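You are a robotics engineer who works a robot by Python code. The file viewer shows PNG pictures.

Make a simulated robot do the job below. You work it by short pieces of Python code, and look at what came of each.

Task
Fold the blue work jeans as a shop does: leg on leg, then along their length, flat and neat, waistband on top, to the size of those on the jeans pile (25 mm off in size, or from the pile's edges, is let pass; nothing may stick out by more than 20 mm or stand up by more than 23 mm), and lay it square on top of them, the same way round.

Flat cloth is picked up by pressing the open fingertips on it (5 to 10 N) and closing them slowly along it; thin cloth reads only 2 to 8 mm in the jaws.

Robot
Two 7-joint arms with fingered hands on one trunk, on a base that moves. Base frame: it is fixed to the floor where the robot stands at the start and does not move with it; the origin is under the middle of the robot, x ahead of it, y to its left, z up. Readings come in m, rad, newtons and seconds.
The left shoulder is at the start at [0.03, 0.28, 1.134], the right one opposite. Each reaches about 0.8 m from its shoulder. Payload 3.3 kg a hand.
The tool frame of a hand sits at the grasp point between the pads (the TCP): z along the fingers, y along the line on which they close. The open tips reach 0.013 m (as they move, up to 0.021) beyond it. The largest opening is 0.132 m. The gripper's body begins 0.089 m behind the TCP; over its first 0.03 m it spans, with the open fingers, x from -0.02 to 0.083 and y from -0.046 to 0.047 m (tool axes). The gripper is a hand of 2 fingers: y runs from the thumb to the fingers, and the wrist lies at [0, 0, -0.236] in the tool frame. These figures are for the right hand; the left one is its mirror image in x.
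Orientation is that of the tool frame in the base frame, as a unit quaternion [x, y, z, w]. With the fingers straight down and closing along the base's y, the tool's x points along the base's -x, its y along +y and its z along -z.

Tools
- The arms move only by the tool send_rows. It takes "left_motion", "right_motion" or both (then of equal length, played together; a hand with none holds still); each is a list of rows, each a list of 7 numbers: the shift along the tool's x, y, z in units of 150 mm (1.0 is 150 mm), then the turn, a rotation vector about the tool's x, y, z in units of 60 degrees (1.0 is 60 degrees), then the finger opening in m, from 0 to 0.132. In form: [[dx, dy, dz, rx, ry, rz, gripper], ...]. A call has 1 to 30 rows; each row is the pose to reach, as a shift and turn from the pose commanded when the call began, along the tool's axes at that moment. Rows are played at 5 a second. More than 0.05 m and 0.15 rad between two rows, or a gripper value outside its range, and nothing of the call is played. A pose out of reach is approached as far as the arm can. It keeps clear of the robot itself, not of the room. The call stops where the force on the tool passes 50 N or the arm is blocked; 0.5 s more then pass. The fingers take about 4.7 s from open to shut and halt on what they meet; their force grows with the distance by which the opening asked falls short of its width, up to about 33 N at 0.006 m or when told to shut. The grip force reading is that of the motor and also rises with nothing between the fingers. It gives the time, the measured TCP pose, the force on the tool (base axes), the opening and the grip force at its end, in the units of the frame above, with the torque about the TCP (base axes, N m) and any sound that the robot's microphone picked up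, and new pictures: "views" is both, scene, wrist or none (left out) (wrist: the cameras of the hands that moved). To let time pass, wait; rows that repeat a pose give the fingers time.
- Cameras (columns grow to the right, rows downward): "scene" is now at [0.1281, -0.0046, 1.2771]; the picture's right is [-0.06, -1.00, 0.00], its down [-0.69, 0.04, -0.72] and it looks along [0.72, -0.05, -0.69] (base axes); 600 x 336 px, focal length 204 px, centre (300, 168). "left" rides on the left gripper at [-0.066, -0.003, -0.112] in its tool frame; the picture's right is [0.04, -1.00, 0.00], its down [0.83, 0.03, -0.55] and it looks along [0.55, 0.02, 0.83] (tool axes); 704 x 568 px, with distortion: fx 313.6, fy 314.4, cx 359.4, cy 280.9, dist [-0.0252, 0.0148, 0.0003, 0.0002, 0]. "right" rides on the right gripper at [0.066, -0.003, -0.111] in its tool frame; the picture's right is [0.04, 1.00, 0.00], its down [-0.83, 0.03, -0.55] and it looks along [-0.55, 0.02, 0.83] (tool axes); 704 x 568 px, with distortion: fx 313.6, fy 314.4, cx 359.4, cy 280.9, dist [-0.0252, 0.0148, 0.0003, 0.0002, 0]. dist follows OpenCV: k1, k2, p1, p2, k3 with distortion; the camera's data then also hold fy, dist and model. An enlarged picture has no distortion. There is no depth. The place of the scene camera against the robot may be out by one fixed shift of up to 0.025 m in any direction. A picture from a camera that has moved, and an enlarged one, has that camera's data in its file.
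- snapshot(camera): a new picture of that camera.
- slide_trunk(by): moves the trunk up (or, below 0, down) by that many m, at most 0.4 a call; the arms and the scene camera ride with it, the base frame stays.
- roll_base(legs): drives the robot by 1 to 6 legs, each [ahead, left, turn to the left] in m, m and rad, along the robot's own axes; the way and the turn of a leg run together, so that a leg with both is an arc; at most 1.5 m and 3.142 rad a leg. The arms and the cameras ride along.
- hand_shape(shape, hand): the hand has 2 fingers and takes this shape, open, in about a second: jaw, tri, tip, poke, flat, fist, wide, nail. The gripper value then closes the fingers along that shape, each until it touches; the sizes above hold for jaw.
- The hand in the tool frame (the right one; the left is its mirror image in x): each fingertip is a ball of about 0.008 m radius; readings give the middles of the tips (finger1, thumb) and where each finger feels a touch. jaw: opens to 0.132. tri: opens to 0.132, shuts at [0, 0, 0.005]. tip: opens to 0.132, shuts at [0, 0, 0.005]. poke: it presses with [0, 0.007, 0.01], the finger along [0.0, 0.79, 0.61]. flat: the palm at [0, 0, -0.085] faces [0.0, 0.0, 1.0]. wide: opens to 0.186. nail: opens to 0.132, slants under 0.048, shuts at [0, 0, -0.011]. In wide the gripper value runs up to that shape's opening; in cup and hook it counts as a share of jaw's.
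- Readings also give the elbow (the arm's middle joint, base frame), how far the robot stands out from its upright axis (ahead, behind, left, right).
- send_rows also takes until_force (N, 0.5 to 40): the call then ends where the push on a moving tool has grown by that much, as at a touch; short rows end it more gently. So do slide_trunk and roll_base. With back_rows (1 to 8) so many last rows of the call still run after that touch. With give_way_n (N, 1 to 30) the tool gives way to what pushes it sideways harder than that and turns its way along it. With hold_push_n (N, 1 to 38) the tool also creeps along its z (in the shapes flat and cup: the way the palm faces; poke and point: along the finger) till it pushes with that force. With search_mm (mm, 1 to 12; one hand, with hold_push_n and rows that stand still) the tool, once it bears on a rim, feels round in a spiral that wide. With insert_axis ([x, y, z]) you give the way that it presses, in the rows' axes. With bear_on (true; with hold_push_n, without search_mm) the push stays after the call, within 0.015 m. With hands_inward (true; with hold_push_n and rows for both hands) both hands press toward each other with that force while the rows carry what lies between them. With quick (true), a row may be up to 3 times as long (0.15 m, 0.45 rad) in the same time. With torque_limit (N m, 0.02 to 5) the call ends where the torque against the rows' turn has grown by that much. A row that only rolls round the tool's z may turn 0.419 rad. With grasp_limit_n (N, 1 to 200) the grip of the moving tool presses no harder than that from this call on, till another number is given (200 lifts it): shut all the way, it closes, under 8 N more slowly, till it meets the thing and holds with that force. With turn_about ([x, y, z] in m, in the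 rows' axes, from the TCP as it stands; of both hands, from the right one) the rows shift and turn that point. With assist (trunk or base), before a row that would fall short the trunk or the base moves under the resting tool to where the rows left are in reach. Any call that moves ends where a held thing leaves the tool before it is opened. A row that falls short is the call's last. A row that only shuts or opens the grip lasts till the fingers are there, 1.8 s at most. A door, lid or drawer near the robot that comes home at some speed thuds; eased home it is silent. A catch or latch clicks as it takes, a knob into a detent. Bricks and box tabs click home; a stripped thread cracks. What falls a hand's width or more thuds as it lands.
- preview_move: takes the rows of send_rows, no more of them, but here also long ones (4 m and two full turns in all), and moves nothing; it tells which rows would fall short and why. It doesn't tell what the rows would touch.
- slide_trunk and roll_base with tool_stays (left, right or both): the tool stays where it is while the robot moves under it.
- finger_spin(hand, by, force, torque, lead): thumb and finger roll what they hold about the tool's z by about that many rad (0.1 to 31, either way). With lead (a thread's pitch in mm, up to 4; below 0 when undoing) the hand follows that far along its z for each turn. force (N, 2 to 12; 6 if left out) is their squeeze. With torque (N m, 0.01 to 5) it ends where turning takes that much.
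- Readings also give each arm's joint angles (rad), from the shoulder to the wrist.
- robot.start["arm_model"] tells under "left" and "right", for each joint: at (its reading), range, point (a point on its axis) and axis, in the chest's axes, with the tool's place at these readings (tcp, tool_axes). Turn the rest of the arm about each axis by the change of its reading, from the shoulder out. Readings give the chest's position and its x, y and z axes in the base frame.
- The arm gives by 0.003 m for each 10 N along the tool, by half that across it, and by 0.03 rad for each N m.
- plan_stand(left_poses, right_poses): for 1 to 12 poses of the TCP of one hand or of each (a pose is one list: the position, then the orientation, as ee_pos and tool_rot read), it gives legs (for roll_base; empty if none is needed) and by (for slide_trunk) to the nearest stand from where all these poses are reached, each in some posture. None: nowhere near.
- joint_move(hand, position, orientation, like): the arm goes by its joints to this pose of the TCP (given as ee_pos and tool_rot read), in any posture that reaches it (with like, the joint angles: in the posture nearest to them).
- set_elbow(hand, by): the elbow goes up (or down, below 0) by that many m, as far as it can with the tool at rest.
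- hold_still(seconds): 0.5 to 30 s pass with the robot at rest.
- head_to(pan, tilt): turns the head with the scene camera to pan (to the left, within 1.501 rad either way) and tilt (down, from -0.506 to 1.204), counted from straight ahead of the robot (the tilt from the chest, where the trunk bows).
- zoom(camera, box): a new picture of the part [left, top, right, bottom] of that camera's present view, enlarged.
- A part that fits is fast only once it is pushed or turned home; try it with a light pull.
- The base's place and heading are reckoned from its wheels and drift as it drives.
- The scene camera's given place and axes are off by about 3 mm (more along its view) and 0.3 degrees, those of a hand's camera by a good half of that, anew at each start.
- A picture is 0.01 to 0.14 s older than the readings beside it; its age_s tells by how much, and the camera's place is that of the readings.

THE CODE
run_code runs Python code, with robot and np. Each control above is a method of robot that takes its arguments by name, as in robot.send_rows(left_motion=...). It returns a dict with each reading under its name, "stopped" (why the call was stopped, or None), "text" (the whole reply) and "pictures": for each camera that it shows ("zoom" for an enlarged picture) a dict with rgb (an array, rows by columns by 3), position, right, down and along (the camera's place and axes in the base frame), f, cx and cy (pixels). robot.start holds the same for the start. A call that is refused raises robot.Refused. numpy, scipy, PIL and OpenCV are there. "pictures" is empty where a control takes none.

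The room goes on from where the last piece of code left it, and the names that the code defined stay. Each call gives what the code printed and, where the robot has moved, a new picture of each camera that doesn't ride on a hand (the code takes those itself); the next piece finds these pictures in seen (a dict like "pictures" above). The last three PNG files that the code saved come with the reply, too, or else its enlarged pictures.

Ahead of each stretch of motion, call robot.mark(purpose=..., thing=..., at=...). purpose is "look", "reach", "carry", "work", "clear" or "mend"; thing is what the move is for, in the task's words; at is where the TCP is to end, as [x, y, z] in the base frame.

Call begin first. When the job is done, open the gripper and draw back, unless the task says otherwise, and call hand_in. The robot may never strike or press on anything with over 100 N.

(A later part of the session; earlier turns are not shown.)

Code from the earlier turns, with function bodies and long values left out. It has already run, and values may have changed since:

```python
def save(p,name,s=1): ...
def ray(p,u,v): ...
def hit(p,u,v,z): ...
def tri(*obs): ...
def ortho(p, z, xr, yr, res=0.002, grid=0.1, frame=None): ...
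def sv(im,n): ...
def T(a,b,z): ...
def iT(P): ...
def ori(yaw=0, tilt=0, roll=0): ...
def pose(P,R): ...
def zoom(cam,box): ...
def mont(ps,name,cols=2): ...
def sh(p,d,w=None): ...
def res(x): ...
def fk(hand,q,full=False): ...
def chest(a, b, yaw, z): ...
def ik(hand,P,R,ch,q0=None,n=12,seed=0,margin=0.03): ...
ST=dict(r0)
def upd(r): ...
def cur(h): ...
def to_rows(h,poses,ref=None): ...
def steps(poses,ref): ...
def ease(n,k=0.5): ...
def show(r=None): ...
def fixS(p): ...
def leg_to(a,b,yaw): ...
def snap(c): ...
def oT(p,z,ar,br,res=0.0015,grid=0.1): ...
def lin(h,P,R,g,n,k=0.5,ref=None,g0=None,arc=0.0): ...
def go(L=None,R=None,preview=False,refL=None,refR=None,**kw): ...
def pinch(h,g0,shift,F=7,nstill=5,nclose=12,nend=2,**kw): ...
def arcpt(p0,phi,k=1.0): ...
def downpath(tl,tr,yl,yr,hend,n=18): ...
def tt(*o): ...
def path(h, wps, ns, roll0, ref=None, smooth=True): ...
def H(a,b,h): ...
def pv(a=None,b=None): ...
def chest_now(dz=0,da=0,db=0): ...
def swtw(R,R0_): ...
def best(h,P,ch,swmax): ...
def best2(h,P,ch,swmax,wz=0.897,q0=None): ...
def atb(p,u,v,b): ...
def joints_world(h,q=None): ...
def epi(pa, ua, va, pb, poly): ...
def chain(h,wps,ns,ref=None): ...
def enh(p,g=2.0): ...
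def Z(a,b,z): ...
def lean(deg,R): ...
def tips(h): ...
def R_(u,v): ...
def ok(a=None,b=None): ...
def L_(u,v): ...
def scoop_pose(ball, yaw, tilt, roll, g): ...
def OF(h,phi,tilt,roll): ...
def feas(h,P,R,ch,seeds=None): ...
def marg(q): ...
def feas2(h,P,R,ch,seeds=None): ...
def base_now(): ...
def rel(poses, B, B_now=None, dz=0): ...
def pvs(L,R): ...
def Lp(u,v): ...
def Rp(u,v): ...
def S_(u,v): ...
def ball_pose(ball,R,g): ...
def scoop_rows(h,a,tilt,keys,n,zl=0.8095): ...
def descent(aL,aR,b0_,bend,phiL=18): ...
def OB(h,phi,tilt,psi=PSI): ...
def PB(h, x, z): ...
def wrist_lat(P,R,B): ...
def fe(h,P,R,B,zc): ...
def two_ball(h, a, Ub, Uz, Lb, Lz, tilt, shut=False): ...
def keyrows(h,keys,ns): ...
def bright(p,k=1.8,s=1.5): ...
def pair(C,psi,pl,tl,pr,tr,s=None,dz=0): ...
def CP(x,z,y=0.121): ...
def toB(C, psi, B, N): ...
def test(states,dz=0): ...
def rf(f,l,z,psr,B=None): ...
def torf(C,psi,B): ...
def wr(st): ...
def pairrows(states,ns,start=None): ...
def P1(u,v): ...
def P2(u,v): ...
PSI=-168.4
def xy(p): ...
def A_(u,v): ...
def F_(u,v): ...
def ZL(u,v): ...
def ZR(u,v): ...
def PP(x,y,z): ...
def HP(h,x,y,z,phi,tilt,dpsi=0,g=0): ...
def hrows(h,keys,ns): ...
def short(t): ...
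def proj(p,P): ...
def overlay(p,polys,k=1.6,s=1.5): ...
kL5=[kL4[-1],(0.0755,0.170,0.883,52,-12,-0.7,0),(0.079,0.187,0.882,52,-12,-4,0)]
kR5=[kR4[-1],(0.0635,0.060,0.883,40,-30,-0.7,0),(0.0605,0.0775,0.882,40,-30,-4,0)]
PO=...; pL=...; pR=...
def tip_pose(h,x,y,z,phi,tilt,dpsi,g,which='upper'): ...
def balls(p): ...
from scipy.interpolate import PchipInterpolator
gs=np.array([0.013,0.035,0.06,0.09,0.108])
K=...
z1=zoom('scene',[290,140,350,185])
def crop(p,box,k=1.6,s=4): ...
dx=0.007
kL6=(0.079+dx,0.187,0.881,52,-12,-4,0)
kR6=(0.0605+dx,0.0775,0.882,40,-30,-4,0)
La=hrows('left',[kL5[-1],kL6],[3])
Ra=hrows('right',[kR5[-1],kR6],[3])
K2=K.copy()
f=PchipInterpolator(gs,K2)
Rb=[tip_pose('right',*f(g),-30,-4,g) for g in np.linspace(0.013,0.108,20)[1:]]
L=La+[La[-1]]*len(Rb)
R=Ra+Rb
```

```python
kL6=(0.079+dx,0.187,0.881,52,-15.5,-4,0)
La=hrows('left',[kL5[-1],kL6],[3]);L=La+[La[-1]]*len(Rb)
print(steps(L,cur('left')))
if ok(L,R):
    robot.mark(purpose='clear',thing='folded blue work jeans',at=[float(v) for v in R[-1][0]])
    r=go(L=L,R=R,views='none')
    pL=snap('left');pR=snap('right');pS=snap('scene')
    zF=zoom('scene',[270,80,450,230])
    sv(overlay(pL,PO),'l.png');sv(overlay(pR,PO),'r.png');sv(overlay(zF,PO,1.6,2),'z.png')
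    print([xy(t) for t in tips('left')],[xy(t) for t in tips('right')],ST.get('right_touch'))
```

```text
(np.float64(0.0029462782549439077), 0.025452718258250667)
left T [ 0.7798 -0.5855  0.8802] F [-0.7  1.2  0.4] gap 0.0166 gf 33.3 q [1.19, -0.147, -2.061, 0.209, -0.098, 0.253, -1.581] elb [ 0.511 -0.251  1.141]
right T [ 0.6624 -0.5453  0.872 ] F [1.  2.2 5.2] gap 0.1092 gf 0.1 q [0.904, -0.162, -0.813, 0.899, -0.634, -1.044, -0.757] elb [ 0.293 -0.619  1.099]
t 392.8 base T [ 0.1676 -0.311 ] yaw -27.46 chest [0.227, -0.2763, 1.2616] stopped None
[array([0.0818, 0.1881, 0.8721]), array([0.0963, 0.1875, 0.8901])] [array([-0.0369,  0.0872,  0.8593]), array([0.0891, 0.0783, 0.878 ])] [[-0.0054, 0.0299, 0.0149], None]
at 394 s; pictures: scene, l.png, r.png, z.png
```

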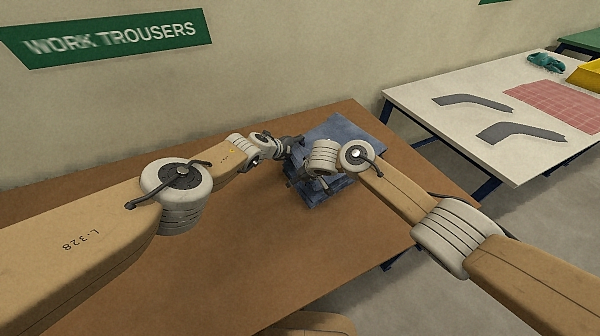

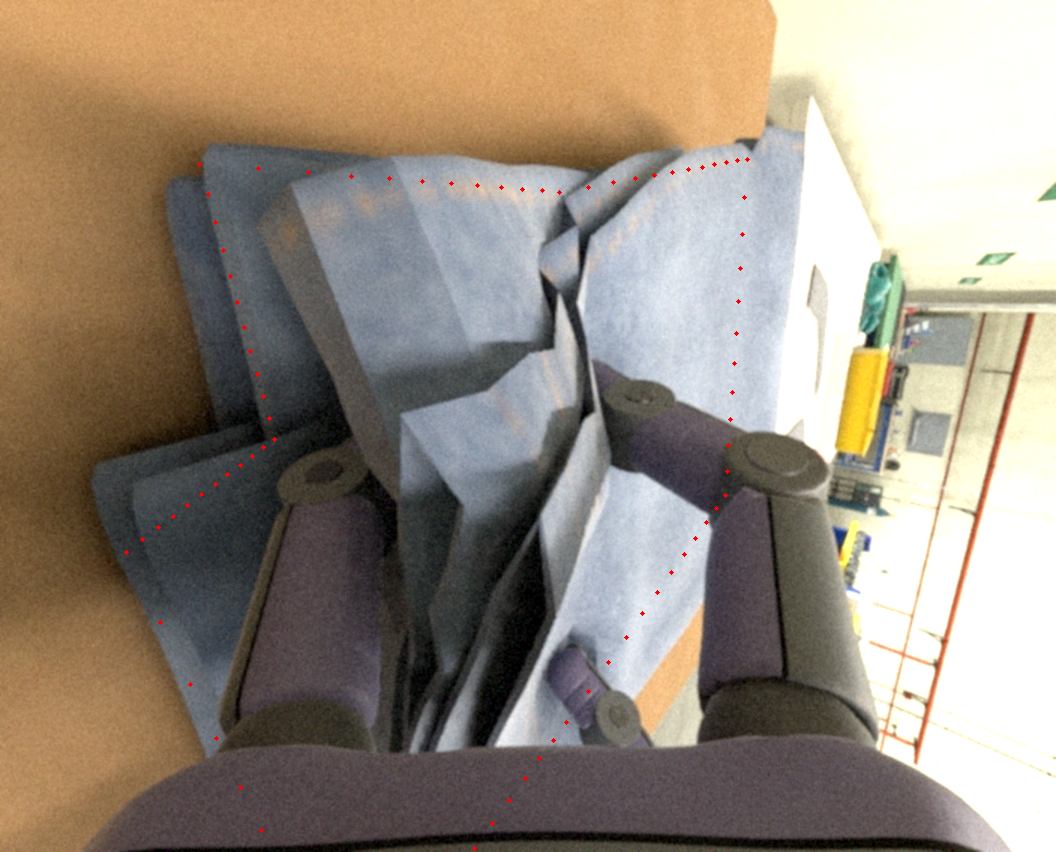

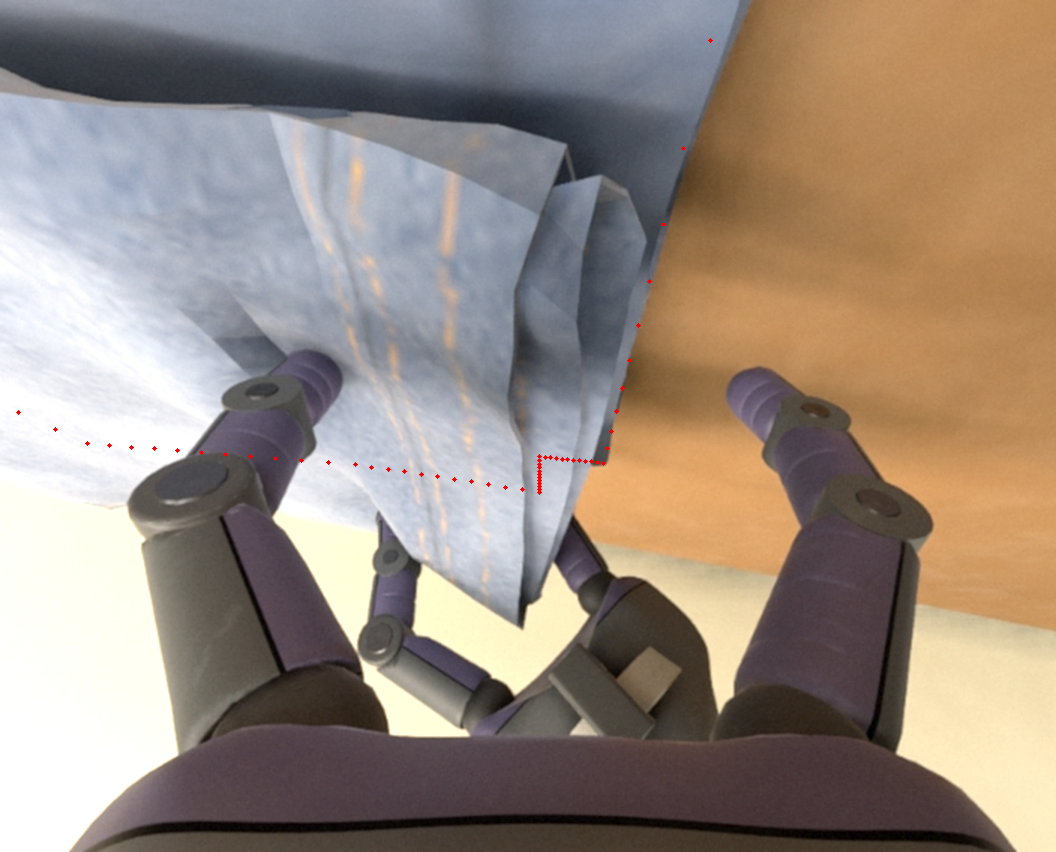

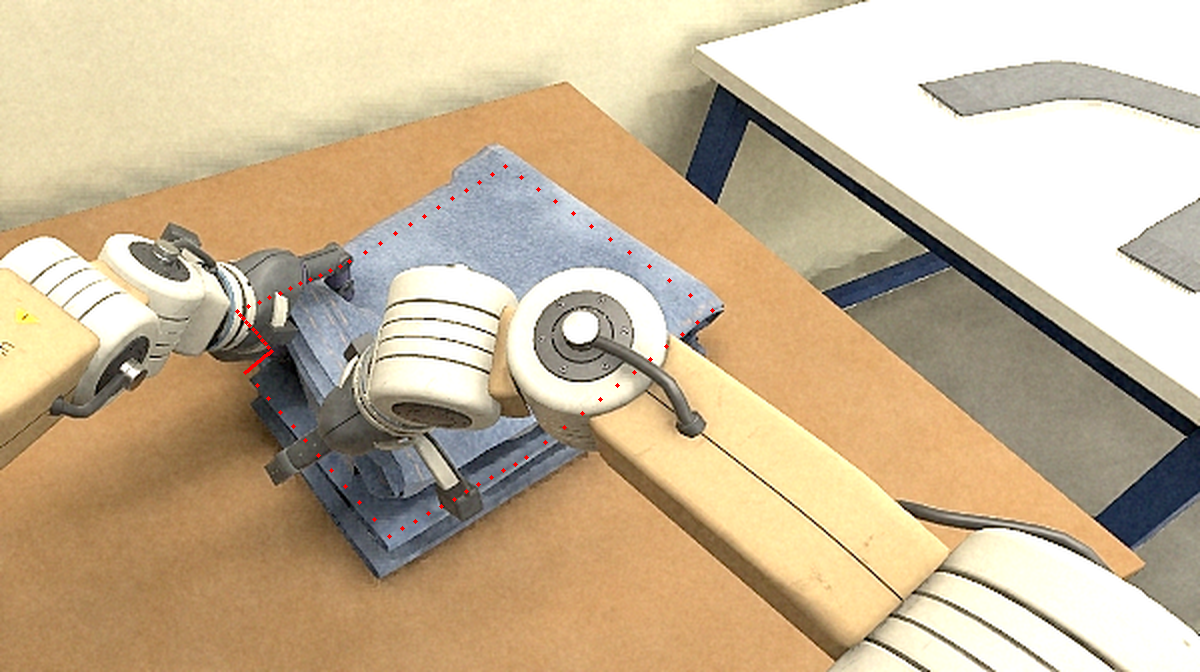

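```python
z1=zoom('scene',[300,160,380,220]);sv(bright(z1,2,2),'z1.png')
for z in (0.86,0.875,0.89):
    print(z,[xy(iT(hit(*Rp(*uv),z)))[:2] for uv in[(0,70),(130,103),(270,113),(500,125),(566,143),(541,212),(516,295),(602,176),(646,243)]])
print('pile edge',[xy(iT(hit(*Rp(*uv),0.847)))[:2] for uv in[(745,0),(690,160),(650,285)]])
```

```text
0.86 [array([0.1155, 0.0108]), array([0.0951, 0.0144]), array([0.0688, 0.0146]), array([0.0285, 0.0144]), array([0.0177, 0.0167]), array([0.0223, 0.0305]), array([0.029 , 0.0544]), array([0.0114, 0.0222]), array([0.0016, 0.0358])]
0.875 [array([0.0942, 0.0024]), array([0.0779, 0.0053]), array([0.0568, 0.0054]), array([0.0246, 0.0053]), array([0.016 , 0.0071]), array([0.0196, 0.0182]), array([0.025 , 0.0373]), array([0.0109, 0.0115]), array([0.0031, 0.0224])]
0.89 [array([ 0.0728, -0.006 ]), array([ 0.0606, -0.0038]), array([ 0.0449, -0.0037]), array([ 0.0207, -0.0039]), array([ 0.0143, -0.0025]), array([0.017 , 0.0058]), array([0.021 , 0.0201]), array([0.0105, 0.0008]), array([0.0046, 0.009 ])]
pile edge [array([-0.0063,  0.0023]), array([-0.0046,  0.0267]), array([-0.003 ,  0.0607])]
at 397 s; pictures: z1.png
```

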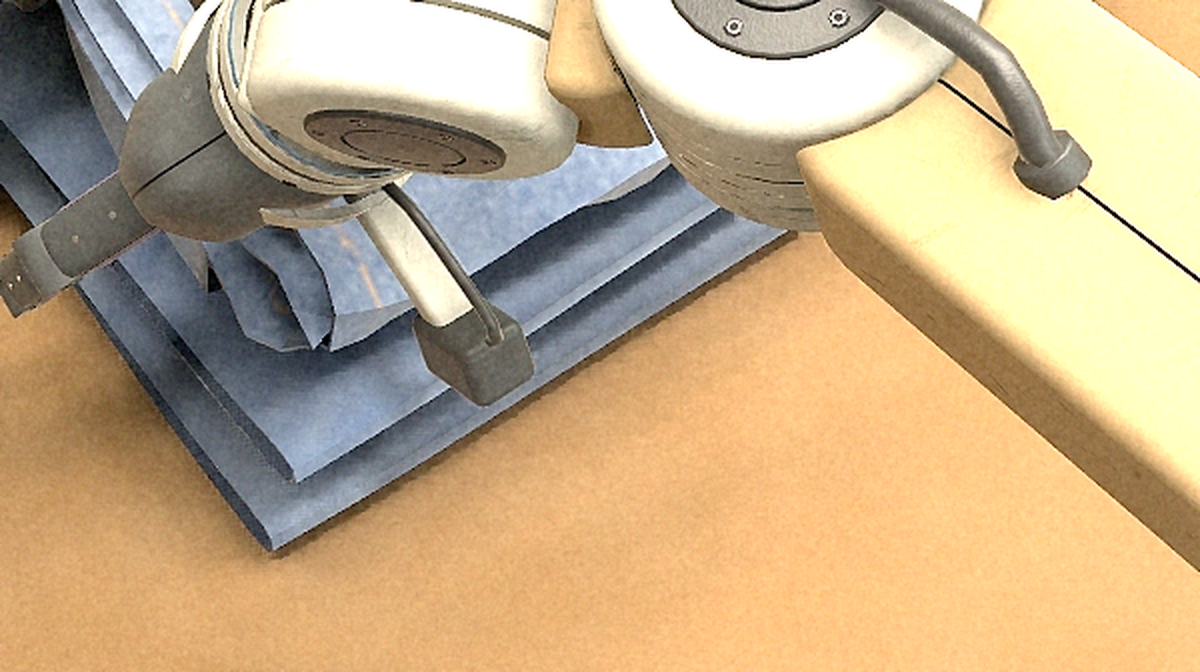

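```python
Z1=lambda u,v:(z1,u/2,v/2)
for a,b in[((330,350),(566,143)),((333,313),(541,212)),((250,335),(646,243)),((312,347),(602,176)),((383,328),(500,125))]:
    X,e=tri(Z1(*a),Rp(*b));print(a,b,xy(iT(X)),round(e[0],4))
for z in(0.83,0.847):print(z,xy(iT(hit(*Z1(297,481),z))),xy(iT(hit(*Z1(273,550),z-0.025))))
```

```text
(330, 350) (566, 143) [0.0141 0.001  0.875 ] 0.0053
(333, 313) (541, 212) [ 0.0137 -0.0017  0.8939] 0.004
(250, 335) (646, 243) [0.0009 0.0184 0.8727] 0.005
(312, 347) (602, 176) [0.0089 0.0023 0.8794] 0.0053
(383, 328) (500, 125) [ 0.0145 -0.0185  0.9061] 0.0044
0.83 [-0.0031 -0.0117  0.83  ] [-0.0128 -0.0146  0.805 ]
0.847 [-0.0102 -0.0194  0.847 ] [-0.0193 -0.0219  0.822 ]
at 397 s; pictures: none, as the robot has not moved
```

```python
n=18
ts=np.arange(1,n+1)
gL=np.minimum(0.0166+0.005*ts,0.075)
xL=PchipInterpolator([0,3,8,14,18],[0.081,0.076,0.045,-0.015,-0.04])(ts)
zL=PchipInterpolator([0,3,8,14,18],[0.872,0.872,0.868,0.868,0.878])(ts)
ph=PchipInterpolator([0,3,8,14,18],[52,51,46,40,38])(ts)
L=[tip_pose('left',xL[i],0.188,zL[i],ph[i],-15.5,-4,gL[i],'lower') for i in range(n)]
for p in L[::3]: print(round(p[2],3),balls(p))
print(steps(L,cur('left')),pvs(L,None))
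```

```text
0.022 [array([0.0803, 0.188 , 0.872 ]), array([0.1035, 0.1864, 0.9016])]
0.037 [array([0.0724, 0.188 , 0.8716]), array([0.1059, 0.1857, 0.9121])]
0.052 [array([0.0527, 0.188 , 0.8684]), array([0.0986, 0.1848, 0.9179])]
0.067 [array([0.0261, 0.188 , 0.868 ]), array([0.0855, 0.1838, 0.9252])]
0.075 [array([-0.0064,  0.188 ,  0.868 ]), array([0.0624, 0.1832, 0.9274])]
0.075 [array([-0.0289,  0.188 ,  0.8712]), array([0.0418, 0.1831, 0.9283])]
(np.float64(0.009741773958120035), 0.0203575203952621) every row is in reach
at 401 s; pictures: scene
```

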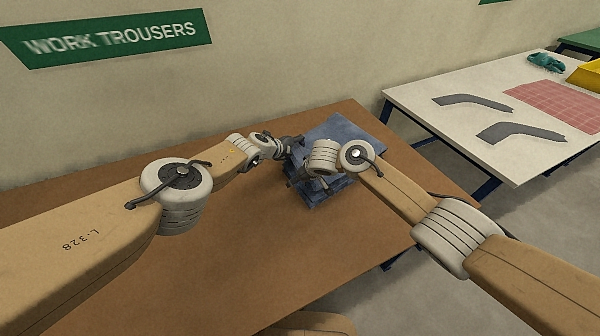

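```python
robot.mark(purpose='clear',thing='folded blue work jeans',at=[float(v) for v in L[-1][0]])
if ok(L,None):
    r=go(L=L,views='none')
    pL=snap('left');pR=snap('right');pS=snap('scene')
    zF=zoom('scene',[270,80,450,230])
    sv(overlay(pL,PO),'l.png');sv(overlay(pR,PO),'r.png');sv(overlay(zF,PO,1.6,2),'z.png')
    print([xy(t) for t in tips('left')],[xy(t) for t in tips('right')],ST.get('right_touch'))
```

```text
left T [ 0.7567 -0.4929  0.9098] F [ 0.2 -0.1 -0.4] gap 0.0752 gf 0.0 q [1.524, 0.297, -2.025, 1.199, -0.457, -0.18, -1.52] elb [ 0.593 -0.15   1.233]
right T [ 0.6629 -0.5464  0.8728] F [ 0.8 -1.   6.8] gap 0.1074 gf 0.1 q [0.906, -0.162, -0.815, 0.902, -0.632, -1.049, -0.754] elb [ 0.293 -0.619  1.099]
t 405.8 base T [ 0.1676 -0.311 ] yaw -27.46 chest [0.2272, -0.2765, 1.2611] stopped None
[array([-0.0425,  0.1868,  0.8781]), array([0.0292, 0.1812, 0.9339])] [array([-0.0356,  0.0876,  0.8598]), array([0.0864, 0.0783, 0.8772])] [[-0.0054, 0.0299, 0.0149], None]
at 407 s; pictures: scene, l.png, r.png, z.png
```

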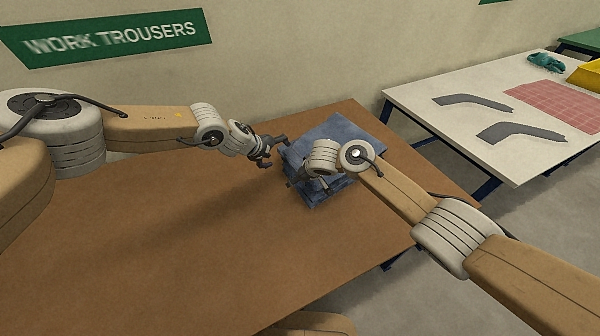

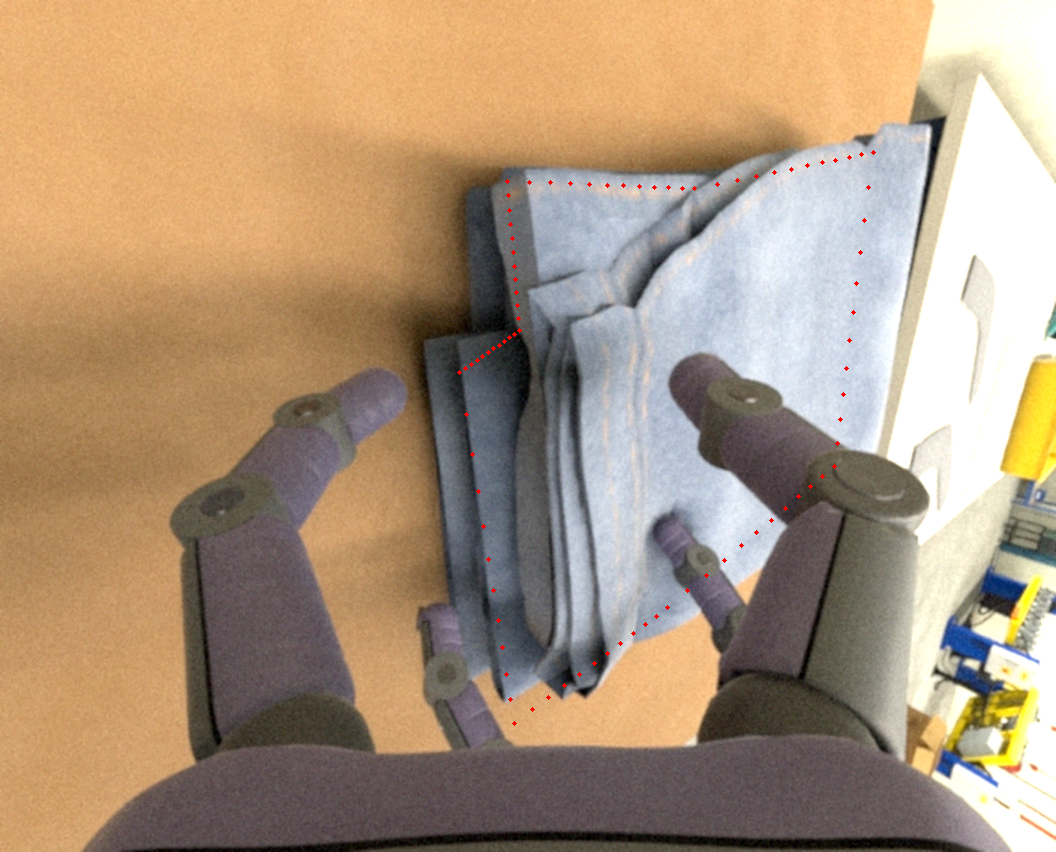

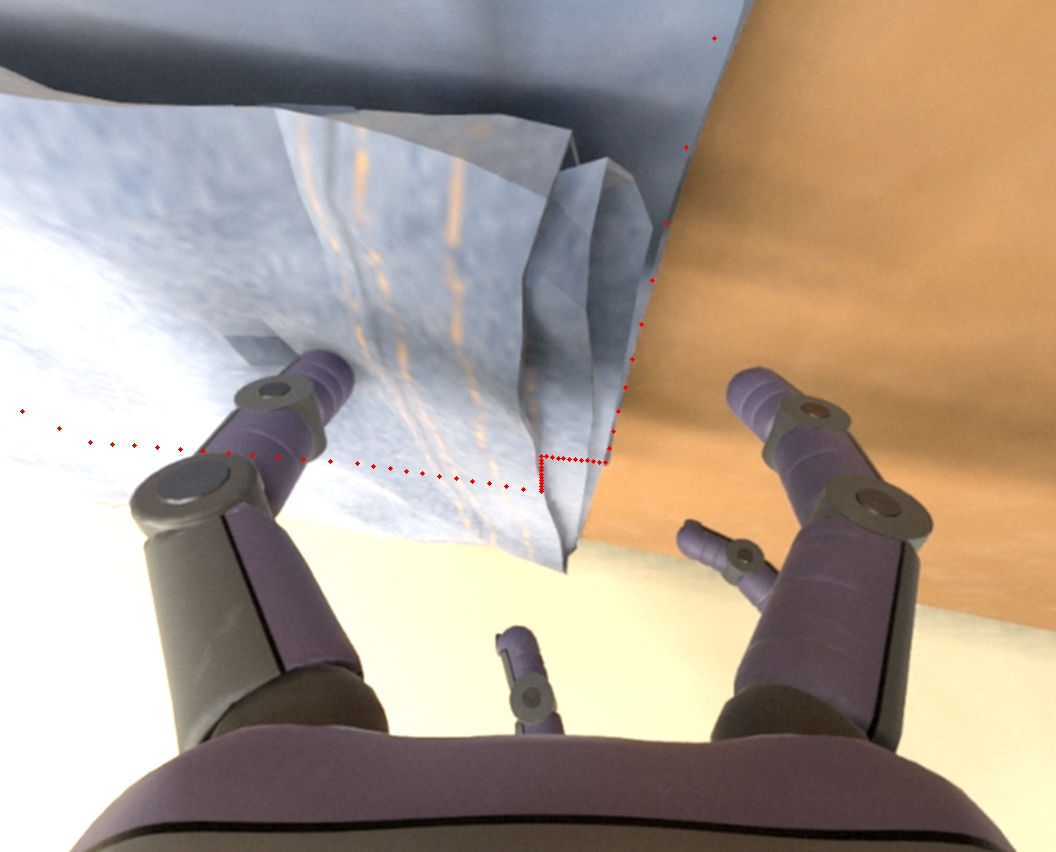

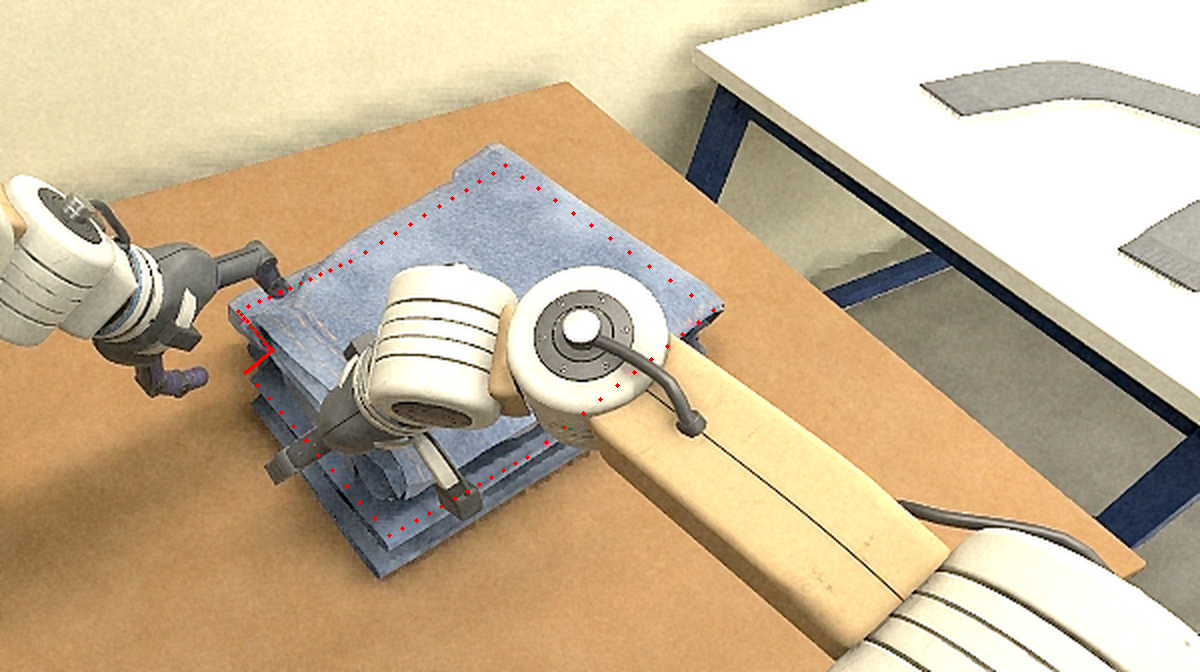

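```python
z1=zoom('scene',[290,135,350,180]);sv(bright(z1,2,2),'z1.png')
def T2(a,b,name=''):
    X,e=tri(a,b);print(name,xy(iT(X)),round(e[0],4));return xy(iT(X))
T2(Lp(574,320),Rp(566,572),'top far wb');T2(Lp(530,290),Rp(575,548),'low far wb')
T2(Lp(588,695),Rp(570,130),'fly');T2(Lp(601,668),Rp(547,197),'fly top');T2(Lp(563,697),Rp(607,158),'fly2');T2(Lp(535,672),Rp(652,228),'fly low')
T2(Lp(525,170),F_(230,302),'fold2 far');T2(Lp(928,126),F_(499,144),'fold1 far')
T2(Lp(505,700),F_(390,549),'pile near-left top');T2(Lp(458,337),F_(253,384),'pile far wb top');T2(Lp(425,340),F_(250,404),'pile far wb bottom');T2(Lp(472,675),F_(379,579),'pile near-left bottom')
sv(bright(zoom('left',[260,90,480,480]),1.5,1.5),'l.png')
```

```text
top far wb [0.0117 0.1999 0.8988] 0.0017
low far wb [0.008  0.2094 0.8844] 0.0008
fly [0.0213 0.0096 0.8727] 0.0053
fly top [0.0272 0.022  0.873 ] 0.0082
fly2 [0.0128 0.0142 0.8687] 0.0018
fly low [0.0033 0.0319 0.8616] 0.0017
fold2 far [0.0266 0.2474 0.861 ] 0.002
fold1 far [0.3515 0.2711 0.881 ] 0.004
pile near-left top [-6.000e-04 -1.080e-02  8.307e-01] 0.0018
pile far wb top [0.0104 0.1887 0.8204] 0.0027
pile far wb bottom [0.0044 0.187  0.7993] 0.0021
pile near-left bottom [-0.0079 -0.0124  0.8012] 0.0041
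at 411 s; pictures: z1.png, l.png
```

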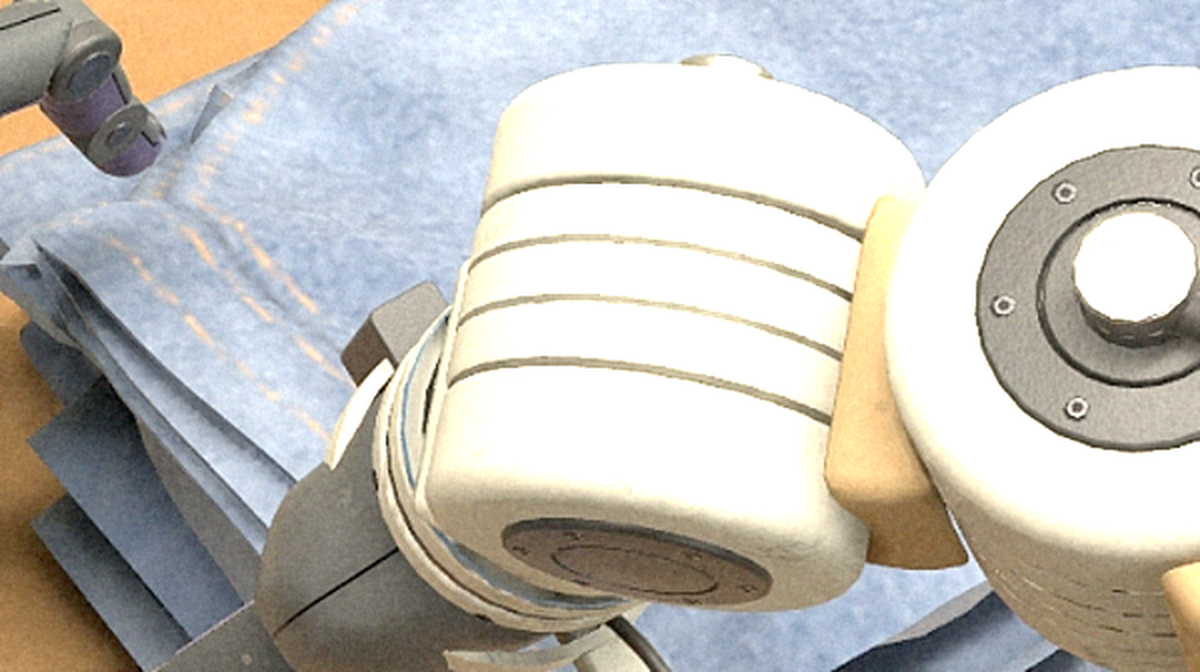

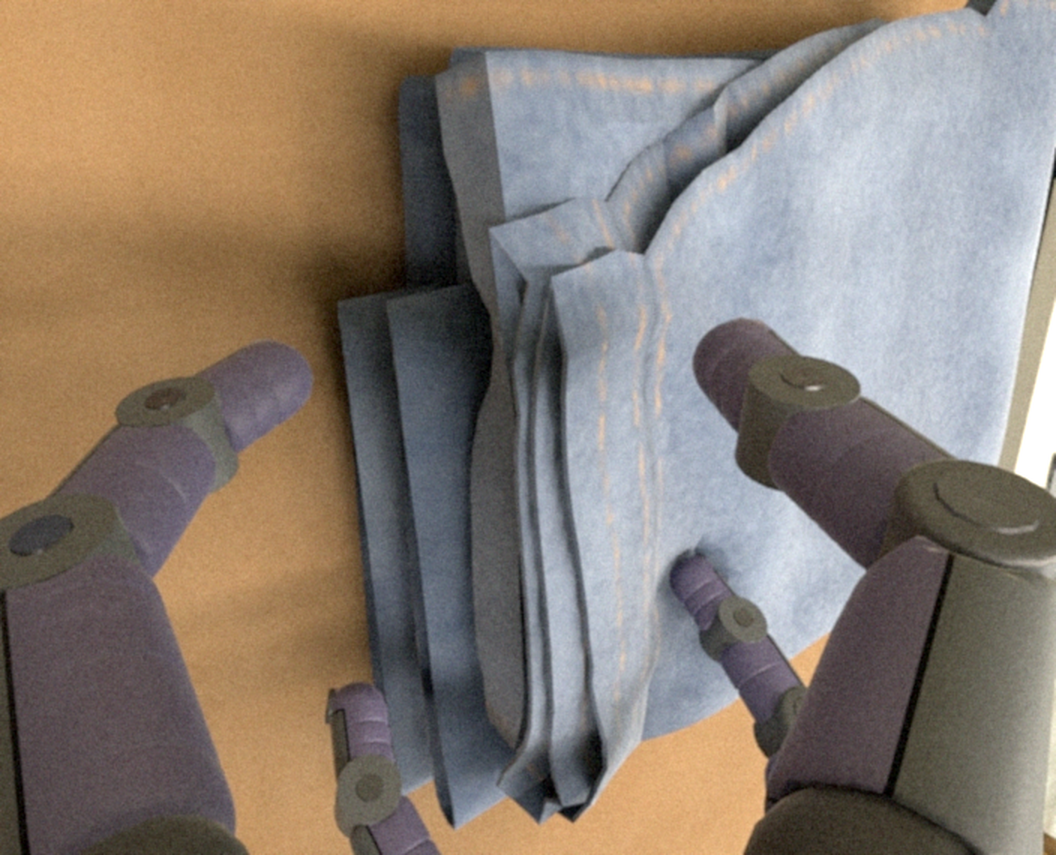

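```python
g=0.108
R=[tip_pose('right',x,0.0775,z,7,-30,-4,g) for x,z in[(0.083,0.875),(0.080,0.875),(0.077,0.8755),(0.076,0.882),(0.076,0.895),(0.076,0.912),(0.076,0.925),(0.076,0.93)]]
print(steps(R,cur('right')))
robot.mark(purpose='work',thing='waistband of the blue work jeans (smooth flat)',at=[float(v) for v in R[-1][0]])
if ok(None,R):
    r=go(R=R,views='none')
    pL=snap('left');pR=snap('right');pS=snap('scene')
    zF=zoom('scene',[270,80,450,230])
    sv(bright(pL,1.5,1.5),'l.png');sv(bright(pR,1.3,1.5),'r.png');sv(bright(zF,1.6,2),'z.png')
```

```text
(np.float64(0.017000000000000015), 0.015085915040512977)
left T [ 0.7572 -0.4934  0.9099] F [-0.2 -0.1 -0.4] gap 0.0752 gf 0.0 q [1.524, 0.295, -2.025, 1.199, -0.459, -0.18, -1.52] elb [ 0.593 -0.151  1.233]
right T [ 0.66   -0.5366  0.9239] F [0.6 0.9 0.4] gap 0.1058 gf 0.1 q [0.918, -0.197, -0.634, 1.016, -0.833, -1.215, -0.675] elb [ 0.298 -0.614  1.106]
t 413.3 base T [ 0.1675 -0.311 ] yaw -27.46 chest [0.2279, -0.2763, 1.2611] stopped None
at 413 s; pictures: scene, l.png, r.png, z.png
```

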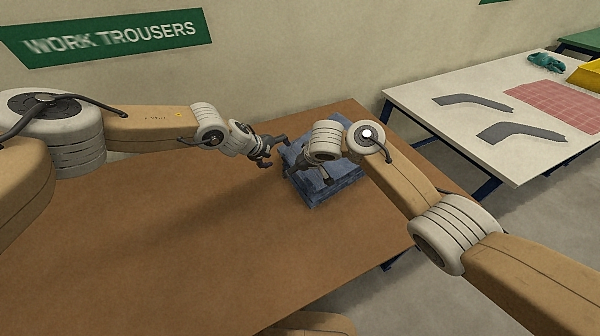

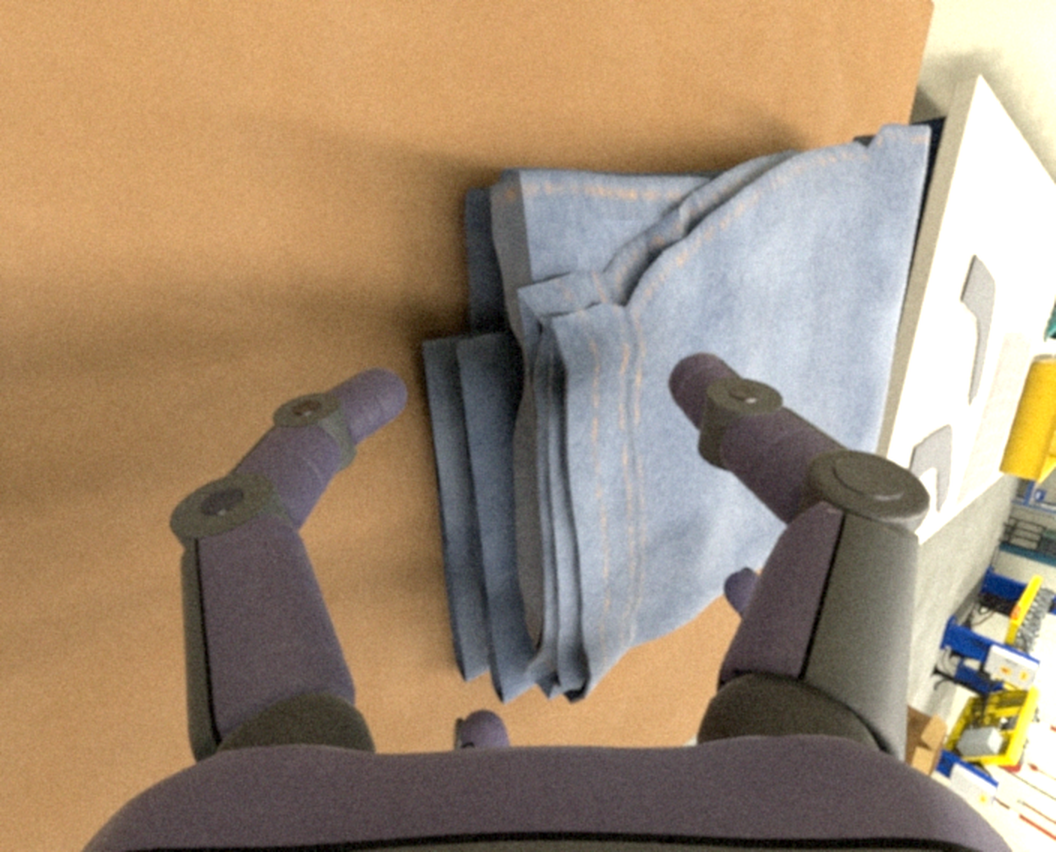

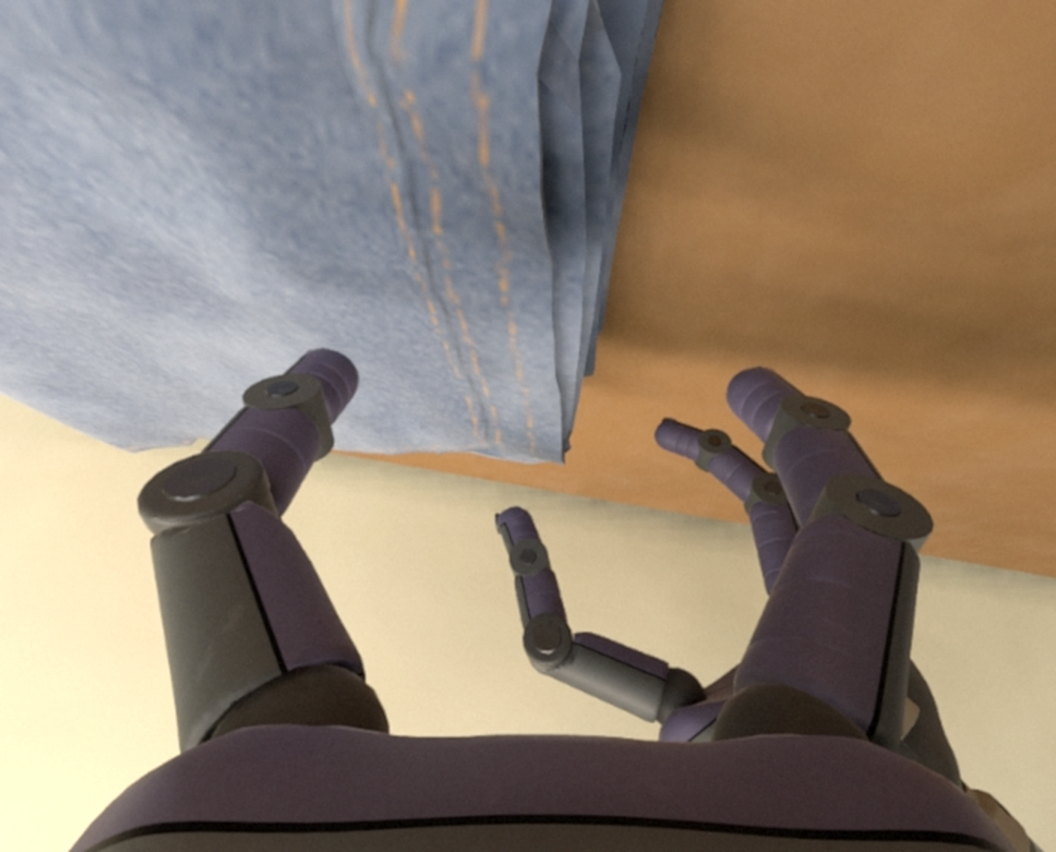

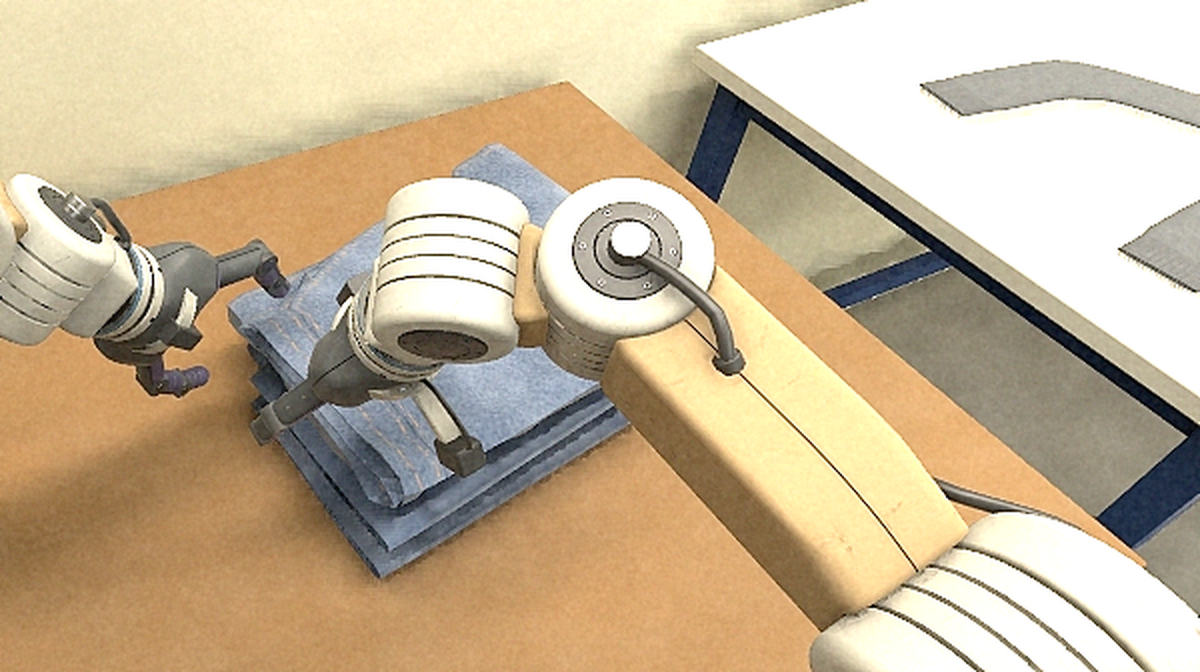

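```python
T2(Lp(551,318),Rp(565,462),'top far wb');T2(Lp(518,288),Rp(569,448),'low far wb')
edgeR=[(553,0),(538,78),(542,190),(553,275),(555,370),(563,460)]
edgeR=[(u/1.5,v/1.5) for u,v in edgeR]
for uv in[(560,345),(567,380),(567,440),(575,520),(578,580),(583,640),(587,680)]:
    b=epi(pL,uv[0]/1.5,uv[1]/1.5,pR,edgeR);print(uv,xy(b[0]),round(b[1],4))
z1=zoom('scene',[295,170,365,225]);sv(bright(z1,2,2),'z1.png')
zl=zoom('left',[300,330,480,490]);sv(bright(zl,1.5,1.3),'l.png');print(np.shape(zl['rgb']))
zl2=zoom('left',[300,60,640,260]);sv(bright(zl2,1.5,1.5),'l2.png');print(np.shape(zl2['rgb']))
```

```text
top far wb [0.0081 0.2013 0.894 ] 0.0012
low far wb [0.0066 0.2106 0.8813] 0.0006
(560, 345) [0.009  0.1931 0.896 ] 0.0011
(567, 380) [0.008  0.1831 0.9   ] 0.0006
(567, 440) [0.0087 0.1616 0.898 ] 0.0001
(575, 520) [0.0112 0.1294 0.896 ] 0.0001
(578, 580) [0.0125 0.1005 0.893 ] 0.0001
(583, 640) [0.0123 0.07   0.892 ] 0.0
(587, 680) [0.0151 0.0439 0.889 ] 0.0
(570, 704, 3)
(570, 704, 3)
at 413 s; pictures: z1.png, l.png, l2.png
```

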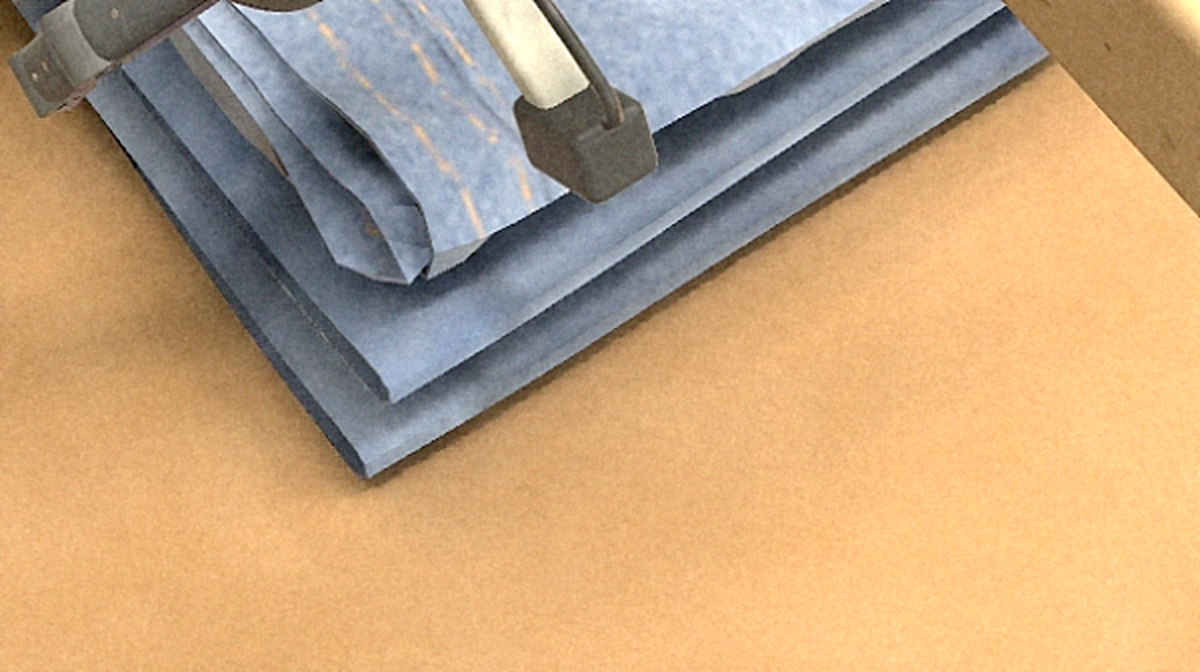

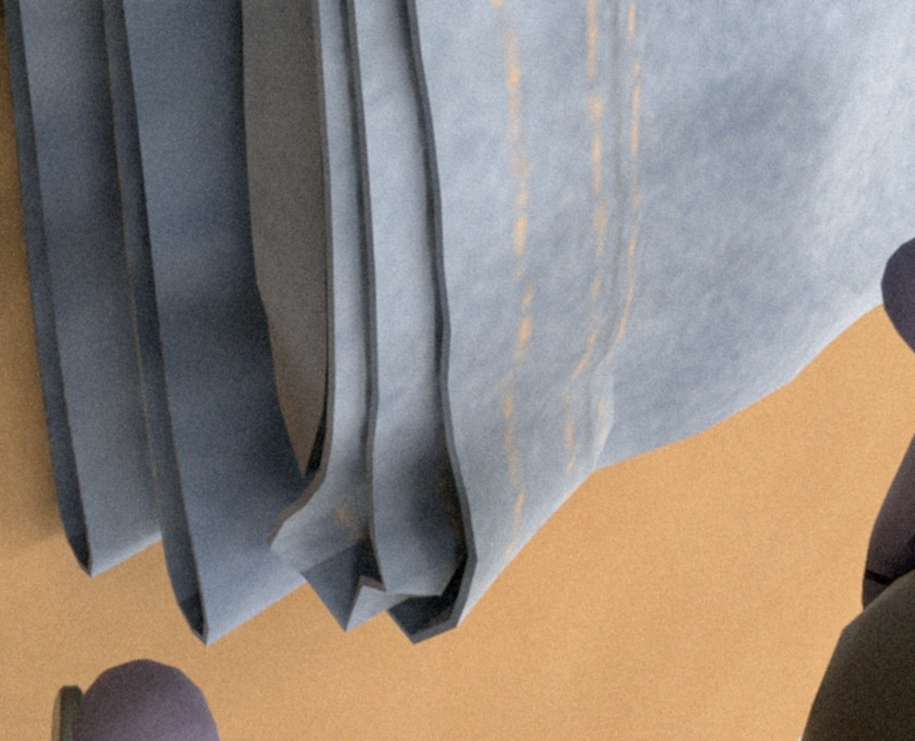

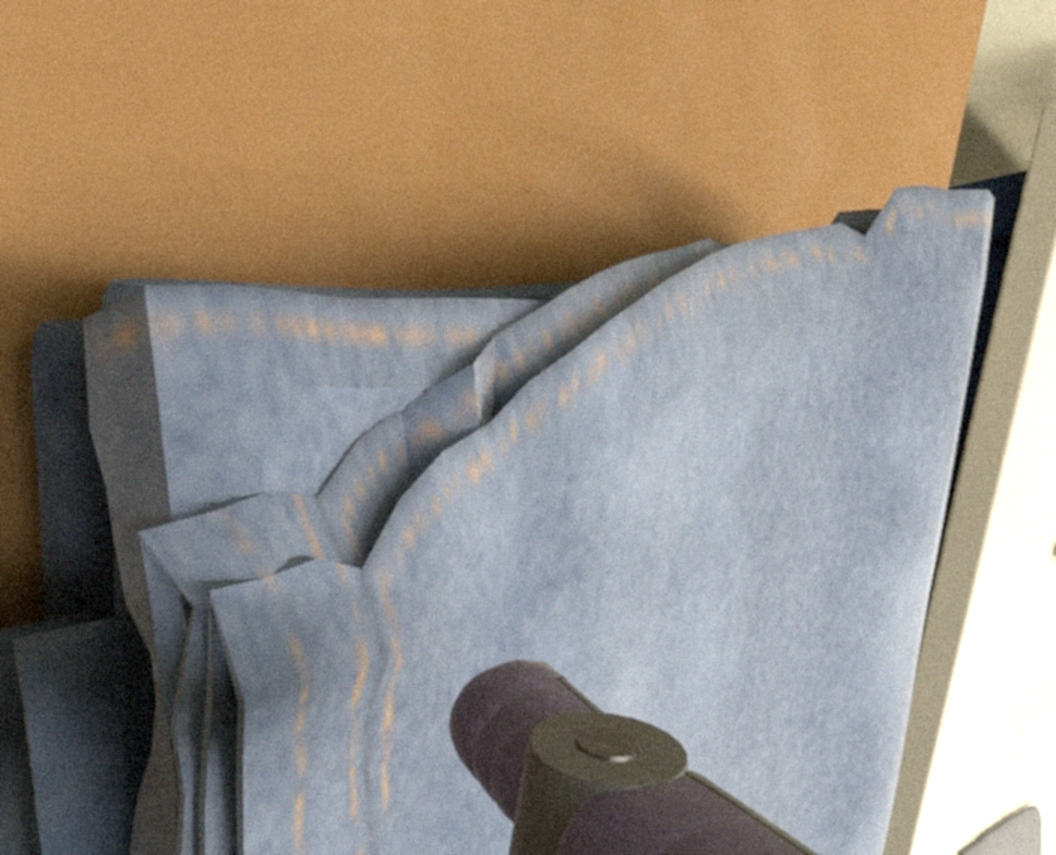

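```python
from scipy.ndimage import gaussian_filter,map_coordinates,uniform_filter
def projA(p,P):
    d=P-np.array(p['position']);z=d@np.array(p['along']);x=d@np.array(p['right'])/z;y=d@np.array(p['down'])/z
    if p.get('dist') is not None:
        k=p['dist'];r2=x*x+y*y;s=1+k[0]*r2+k[1]*r2*r2;x=x*s;y=y*s
    return p['cx']+p['f']*x,p['cy']+p.get('fy',p['f'])*y
O_=PP(0,0,0);EX=PP(1,0,0)-O_;EY=PP(0,1,0)-O_
def ortho(p,z,xs,ys,gray=True):
    X,Y=np.meshgrid(xs,ys);P=O_+X[...,None]*EX+Y[...,None]*EY+np.array([0,0,1.])*(z if np.isscalar(z) else z[...,None])
    u,v=projA(p,P);im=np.asarray(p['rgb']).astype(float)
    if gray:
        g=im[...,0]*0.6+im[...,1]*0.4
        return map_coordinates(gaussian_filter(g,0.8),[v-0.5,u-0.5],order=1,cval=np.nan)
    return np.stack([map_coordinates(im[...,c],[v-0.5,u-0.5],order=1) for c in range(3)],-1)
def sweep(pa,pb,xs,ys,zs,win=21):
    S=[]
    for z in zs:
        a=ortho(pa,z,xs,ys);b=ortho(pb,z,xs,ys);m=np.isfinite(a)&np.isfinite(b);a=np.log(np.nan_to_num(a,nan=100)+5);b=np.log(np.nan_to_num(b,nan=100)+5)
        a=gaussian_filter(a,1)-gaussian_filter(a,5);b=gaussian_filter(b,1)-gaussian_filter(b,5)
        n=uniform_filter(a*b,win)/np.sqrt(uniform_filter(a*a,win)*uniform_filter(b*b,win)+1e-12);n[uniform_filter(m.astype(float),win)<0.95]=-1
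        S.append(n)
    S=np.array(S);return zs[S.argmax(0)],S.max(0)
xs=np.arange(-0.03,0.39,0.001);ys=np.arange(-0.04,0.30,0.001);zs=np.arange(0.855,0.915,0.001)
H,C=sweep(pL,pR,xs,ys,zs,25)
for y in np.arange(0.22,0.02,-0.02):
    j=int(round((y+0.04)/0.001))
    print(f'{y:.2f}',' '.join((f'{H[j,int(round((x+0.03)/0.001))]*1000:4.0f}' if C[j,int(round((x+0.03)/0.001))]>0.6 else '   .') for x in np.arange(0.01,0.24,0.015)))
print('x   ',' '.join(f'{x*1000:4.0f}' for x in np.arange(0.01,0.24,0.015)))
```

```text
0.22  864  863    .    .    .    .    .  887    .    .    .    .    .    .    .    .
0.20  867    .    .    .    .  888    .    .    .    .    .    .    .    .    .    .
0.18  872    .    .    .    .    .  871    .    .    .    .    .    .    .  885    .
0.16  898  895  891    .    .    .    .    .    .    .    .    .    .    .    .    .
0.14  898  895    .    .    .    .    .    .    .    .    .    .    .  884    .    .
0.12    .  896    .    .    .  886    .    .    .    .    .    .    .    .    .    .
0.10    .  896    .    .    .    .  892    .    .    .    .    .    .    .    .    .
0.08  907    .    .    .    .  884    .    .    .    .    .    .    .    .    .    .
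0.06  892  891    .    .    .    .    .    .    .    .    .    .    .    .    .    .
0.04    .  889    .    .    .    .    .    .    .    .    .    .    .    .    .    .
x      10   25   40   55   70   85  100  115  130  145  160  175  190  205  220  235
at 413 s; pictures: none, as the robot has not moved
```

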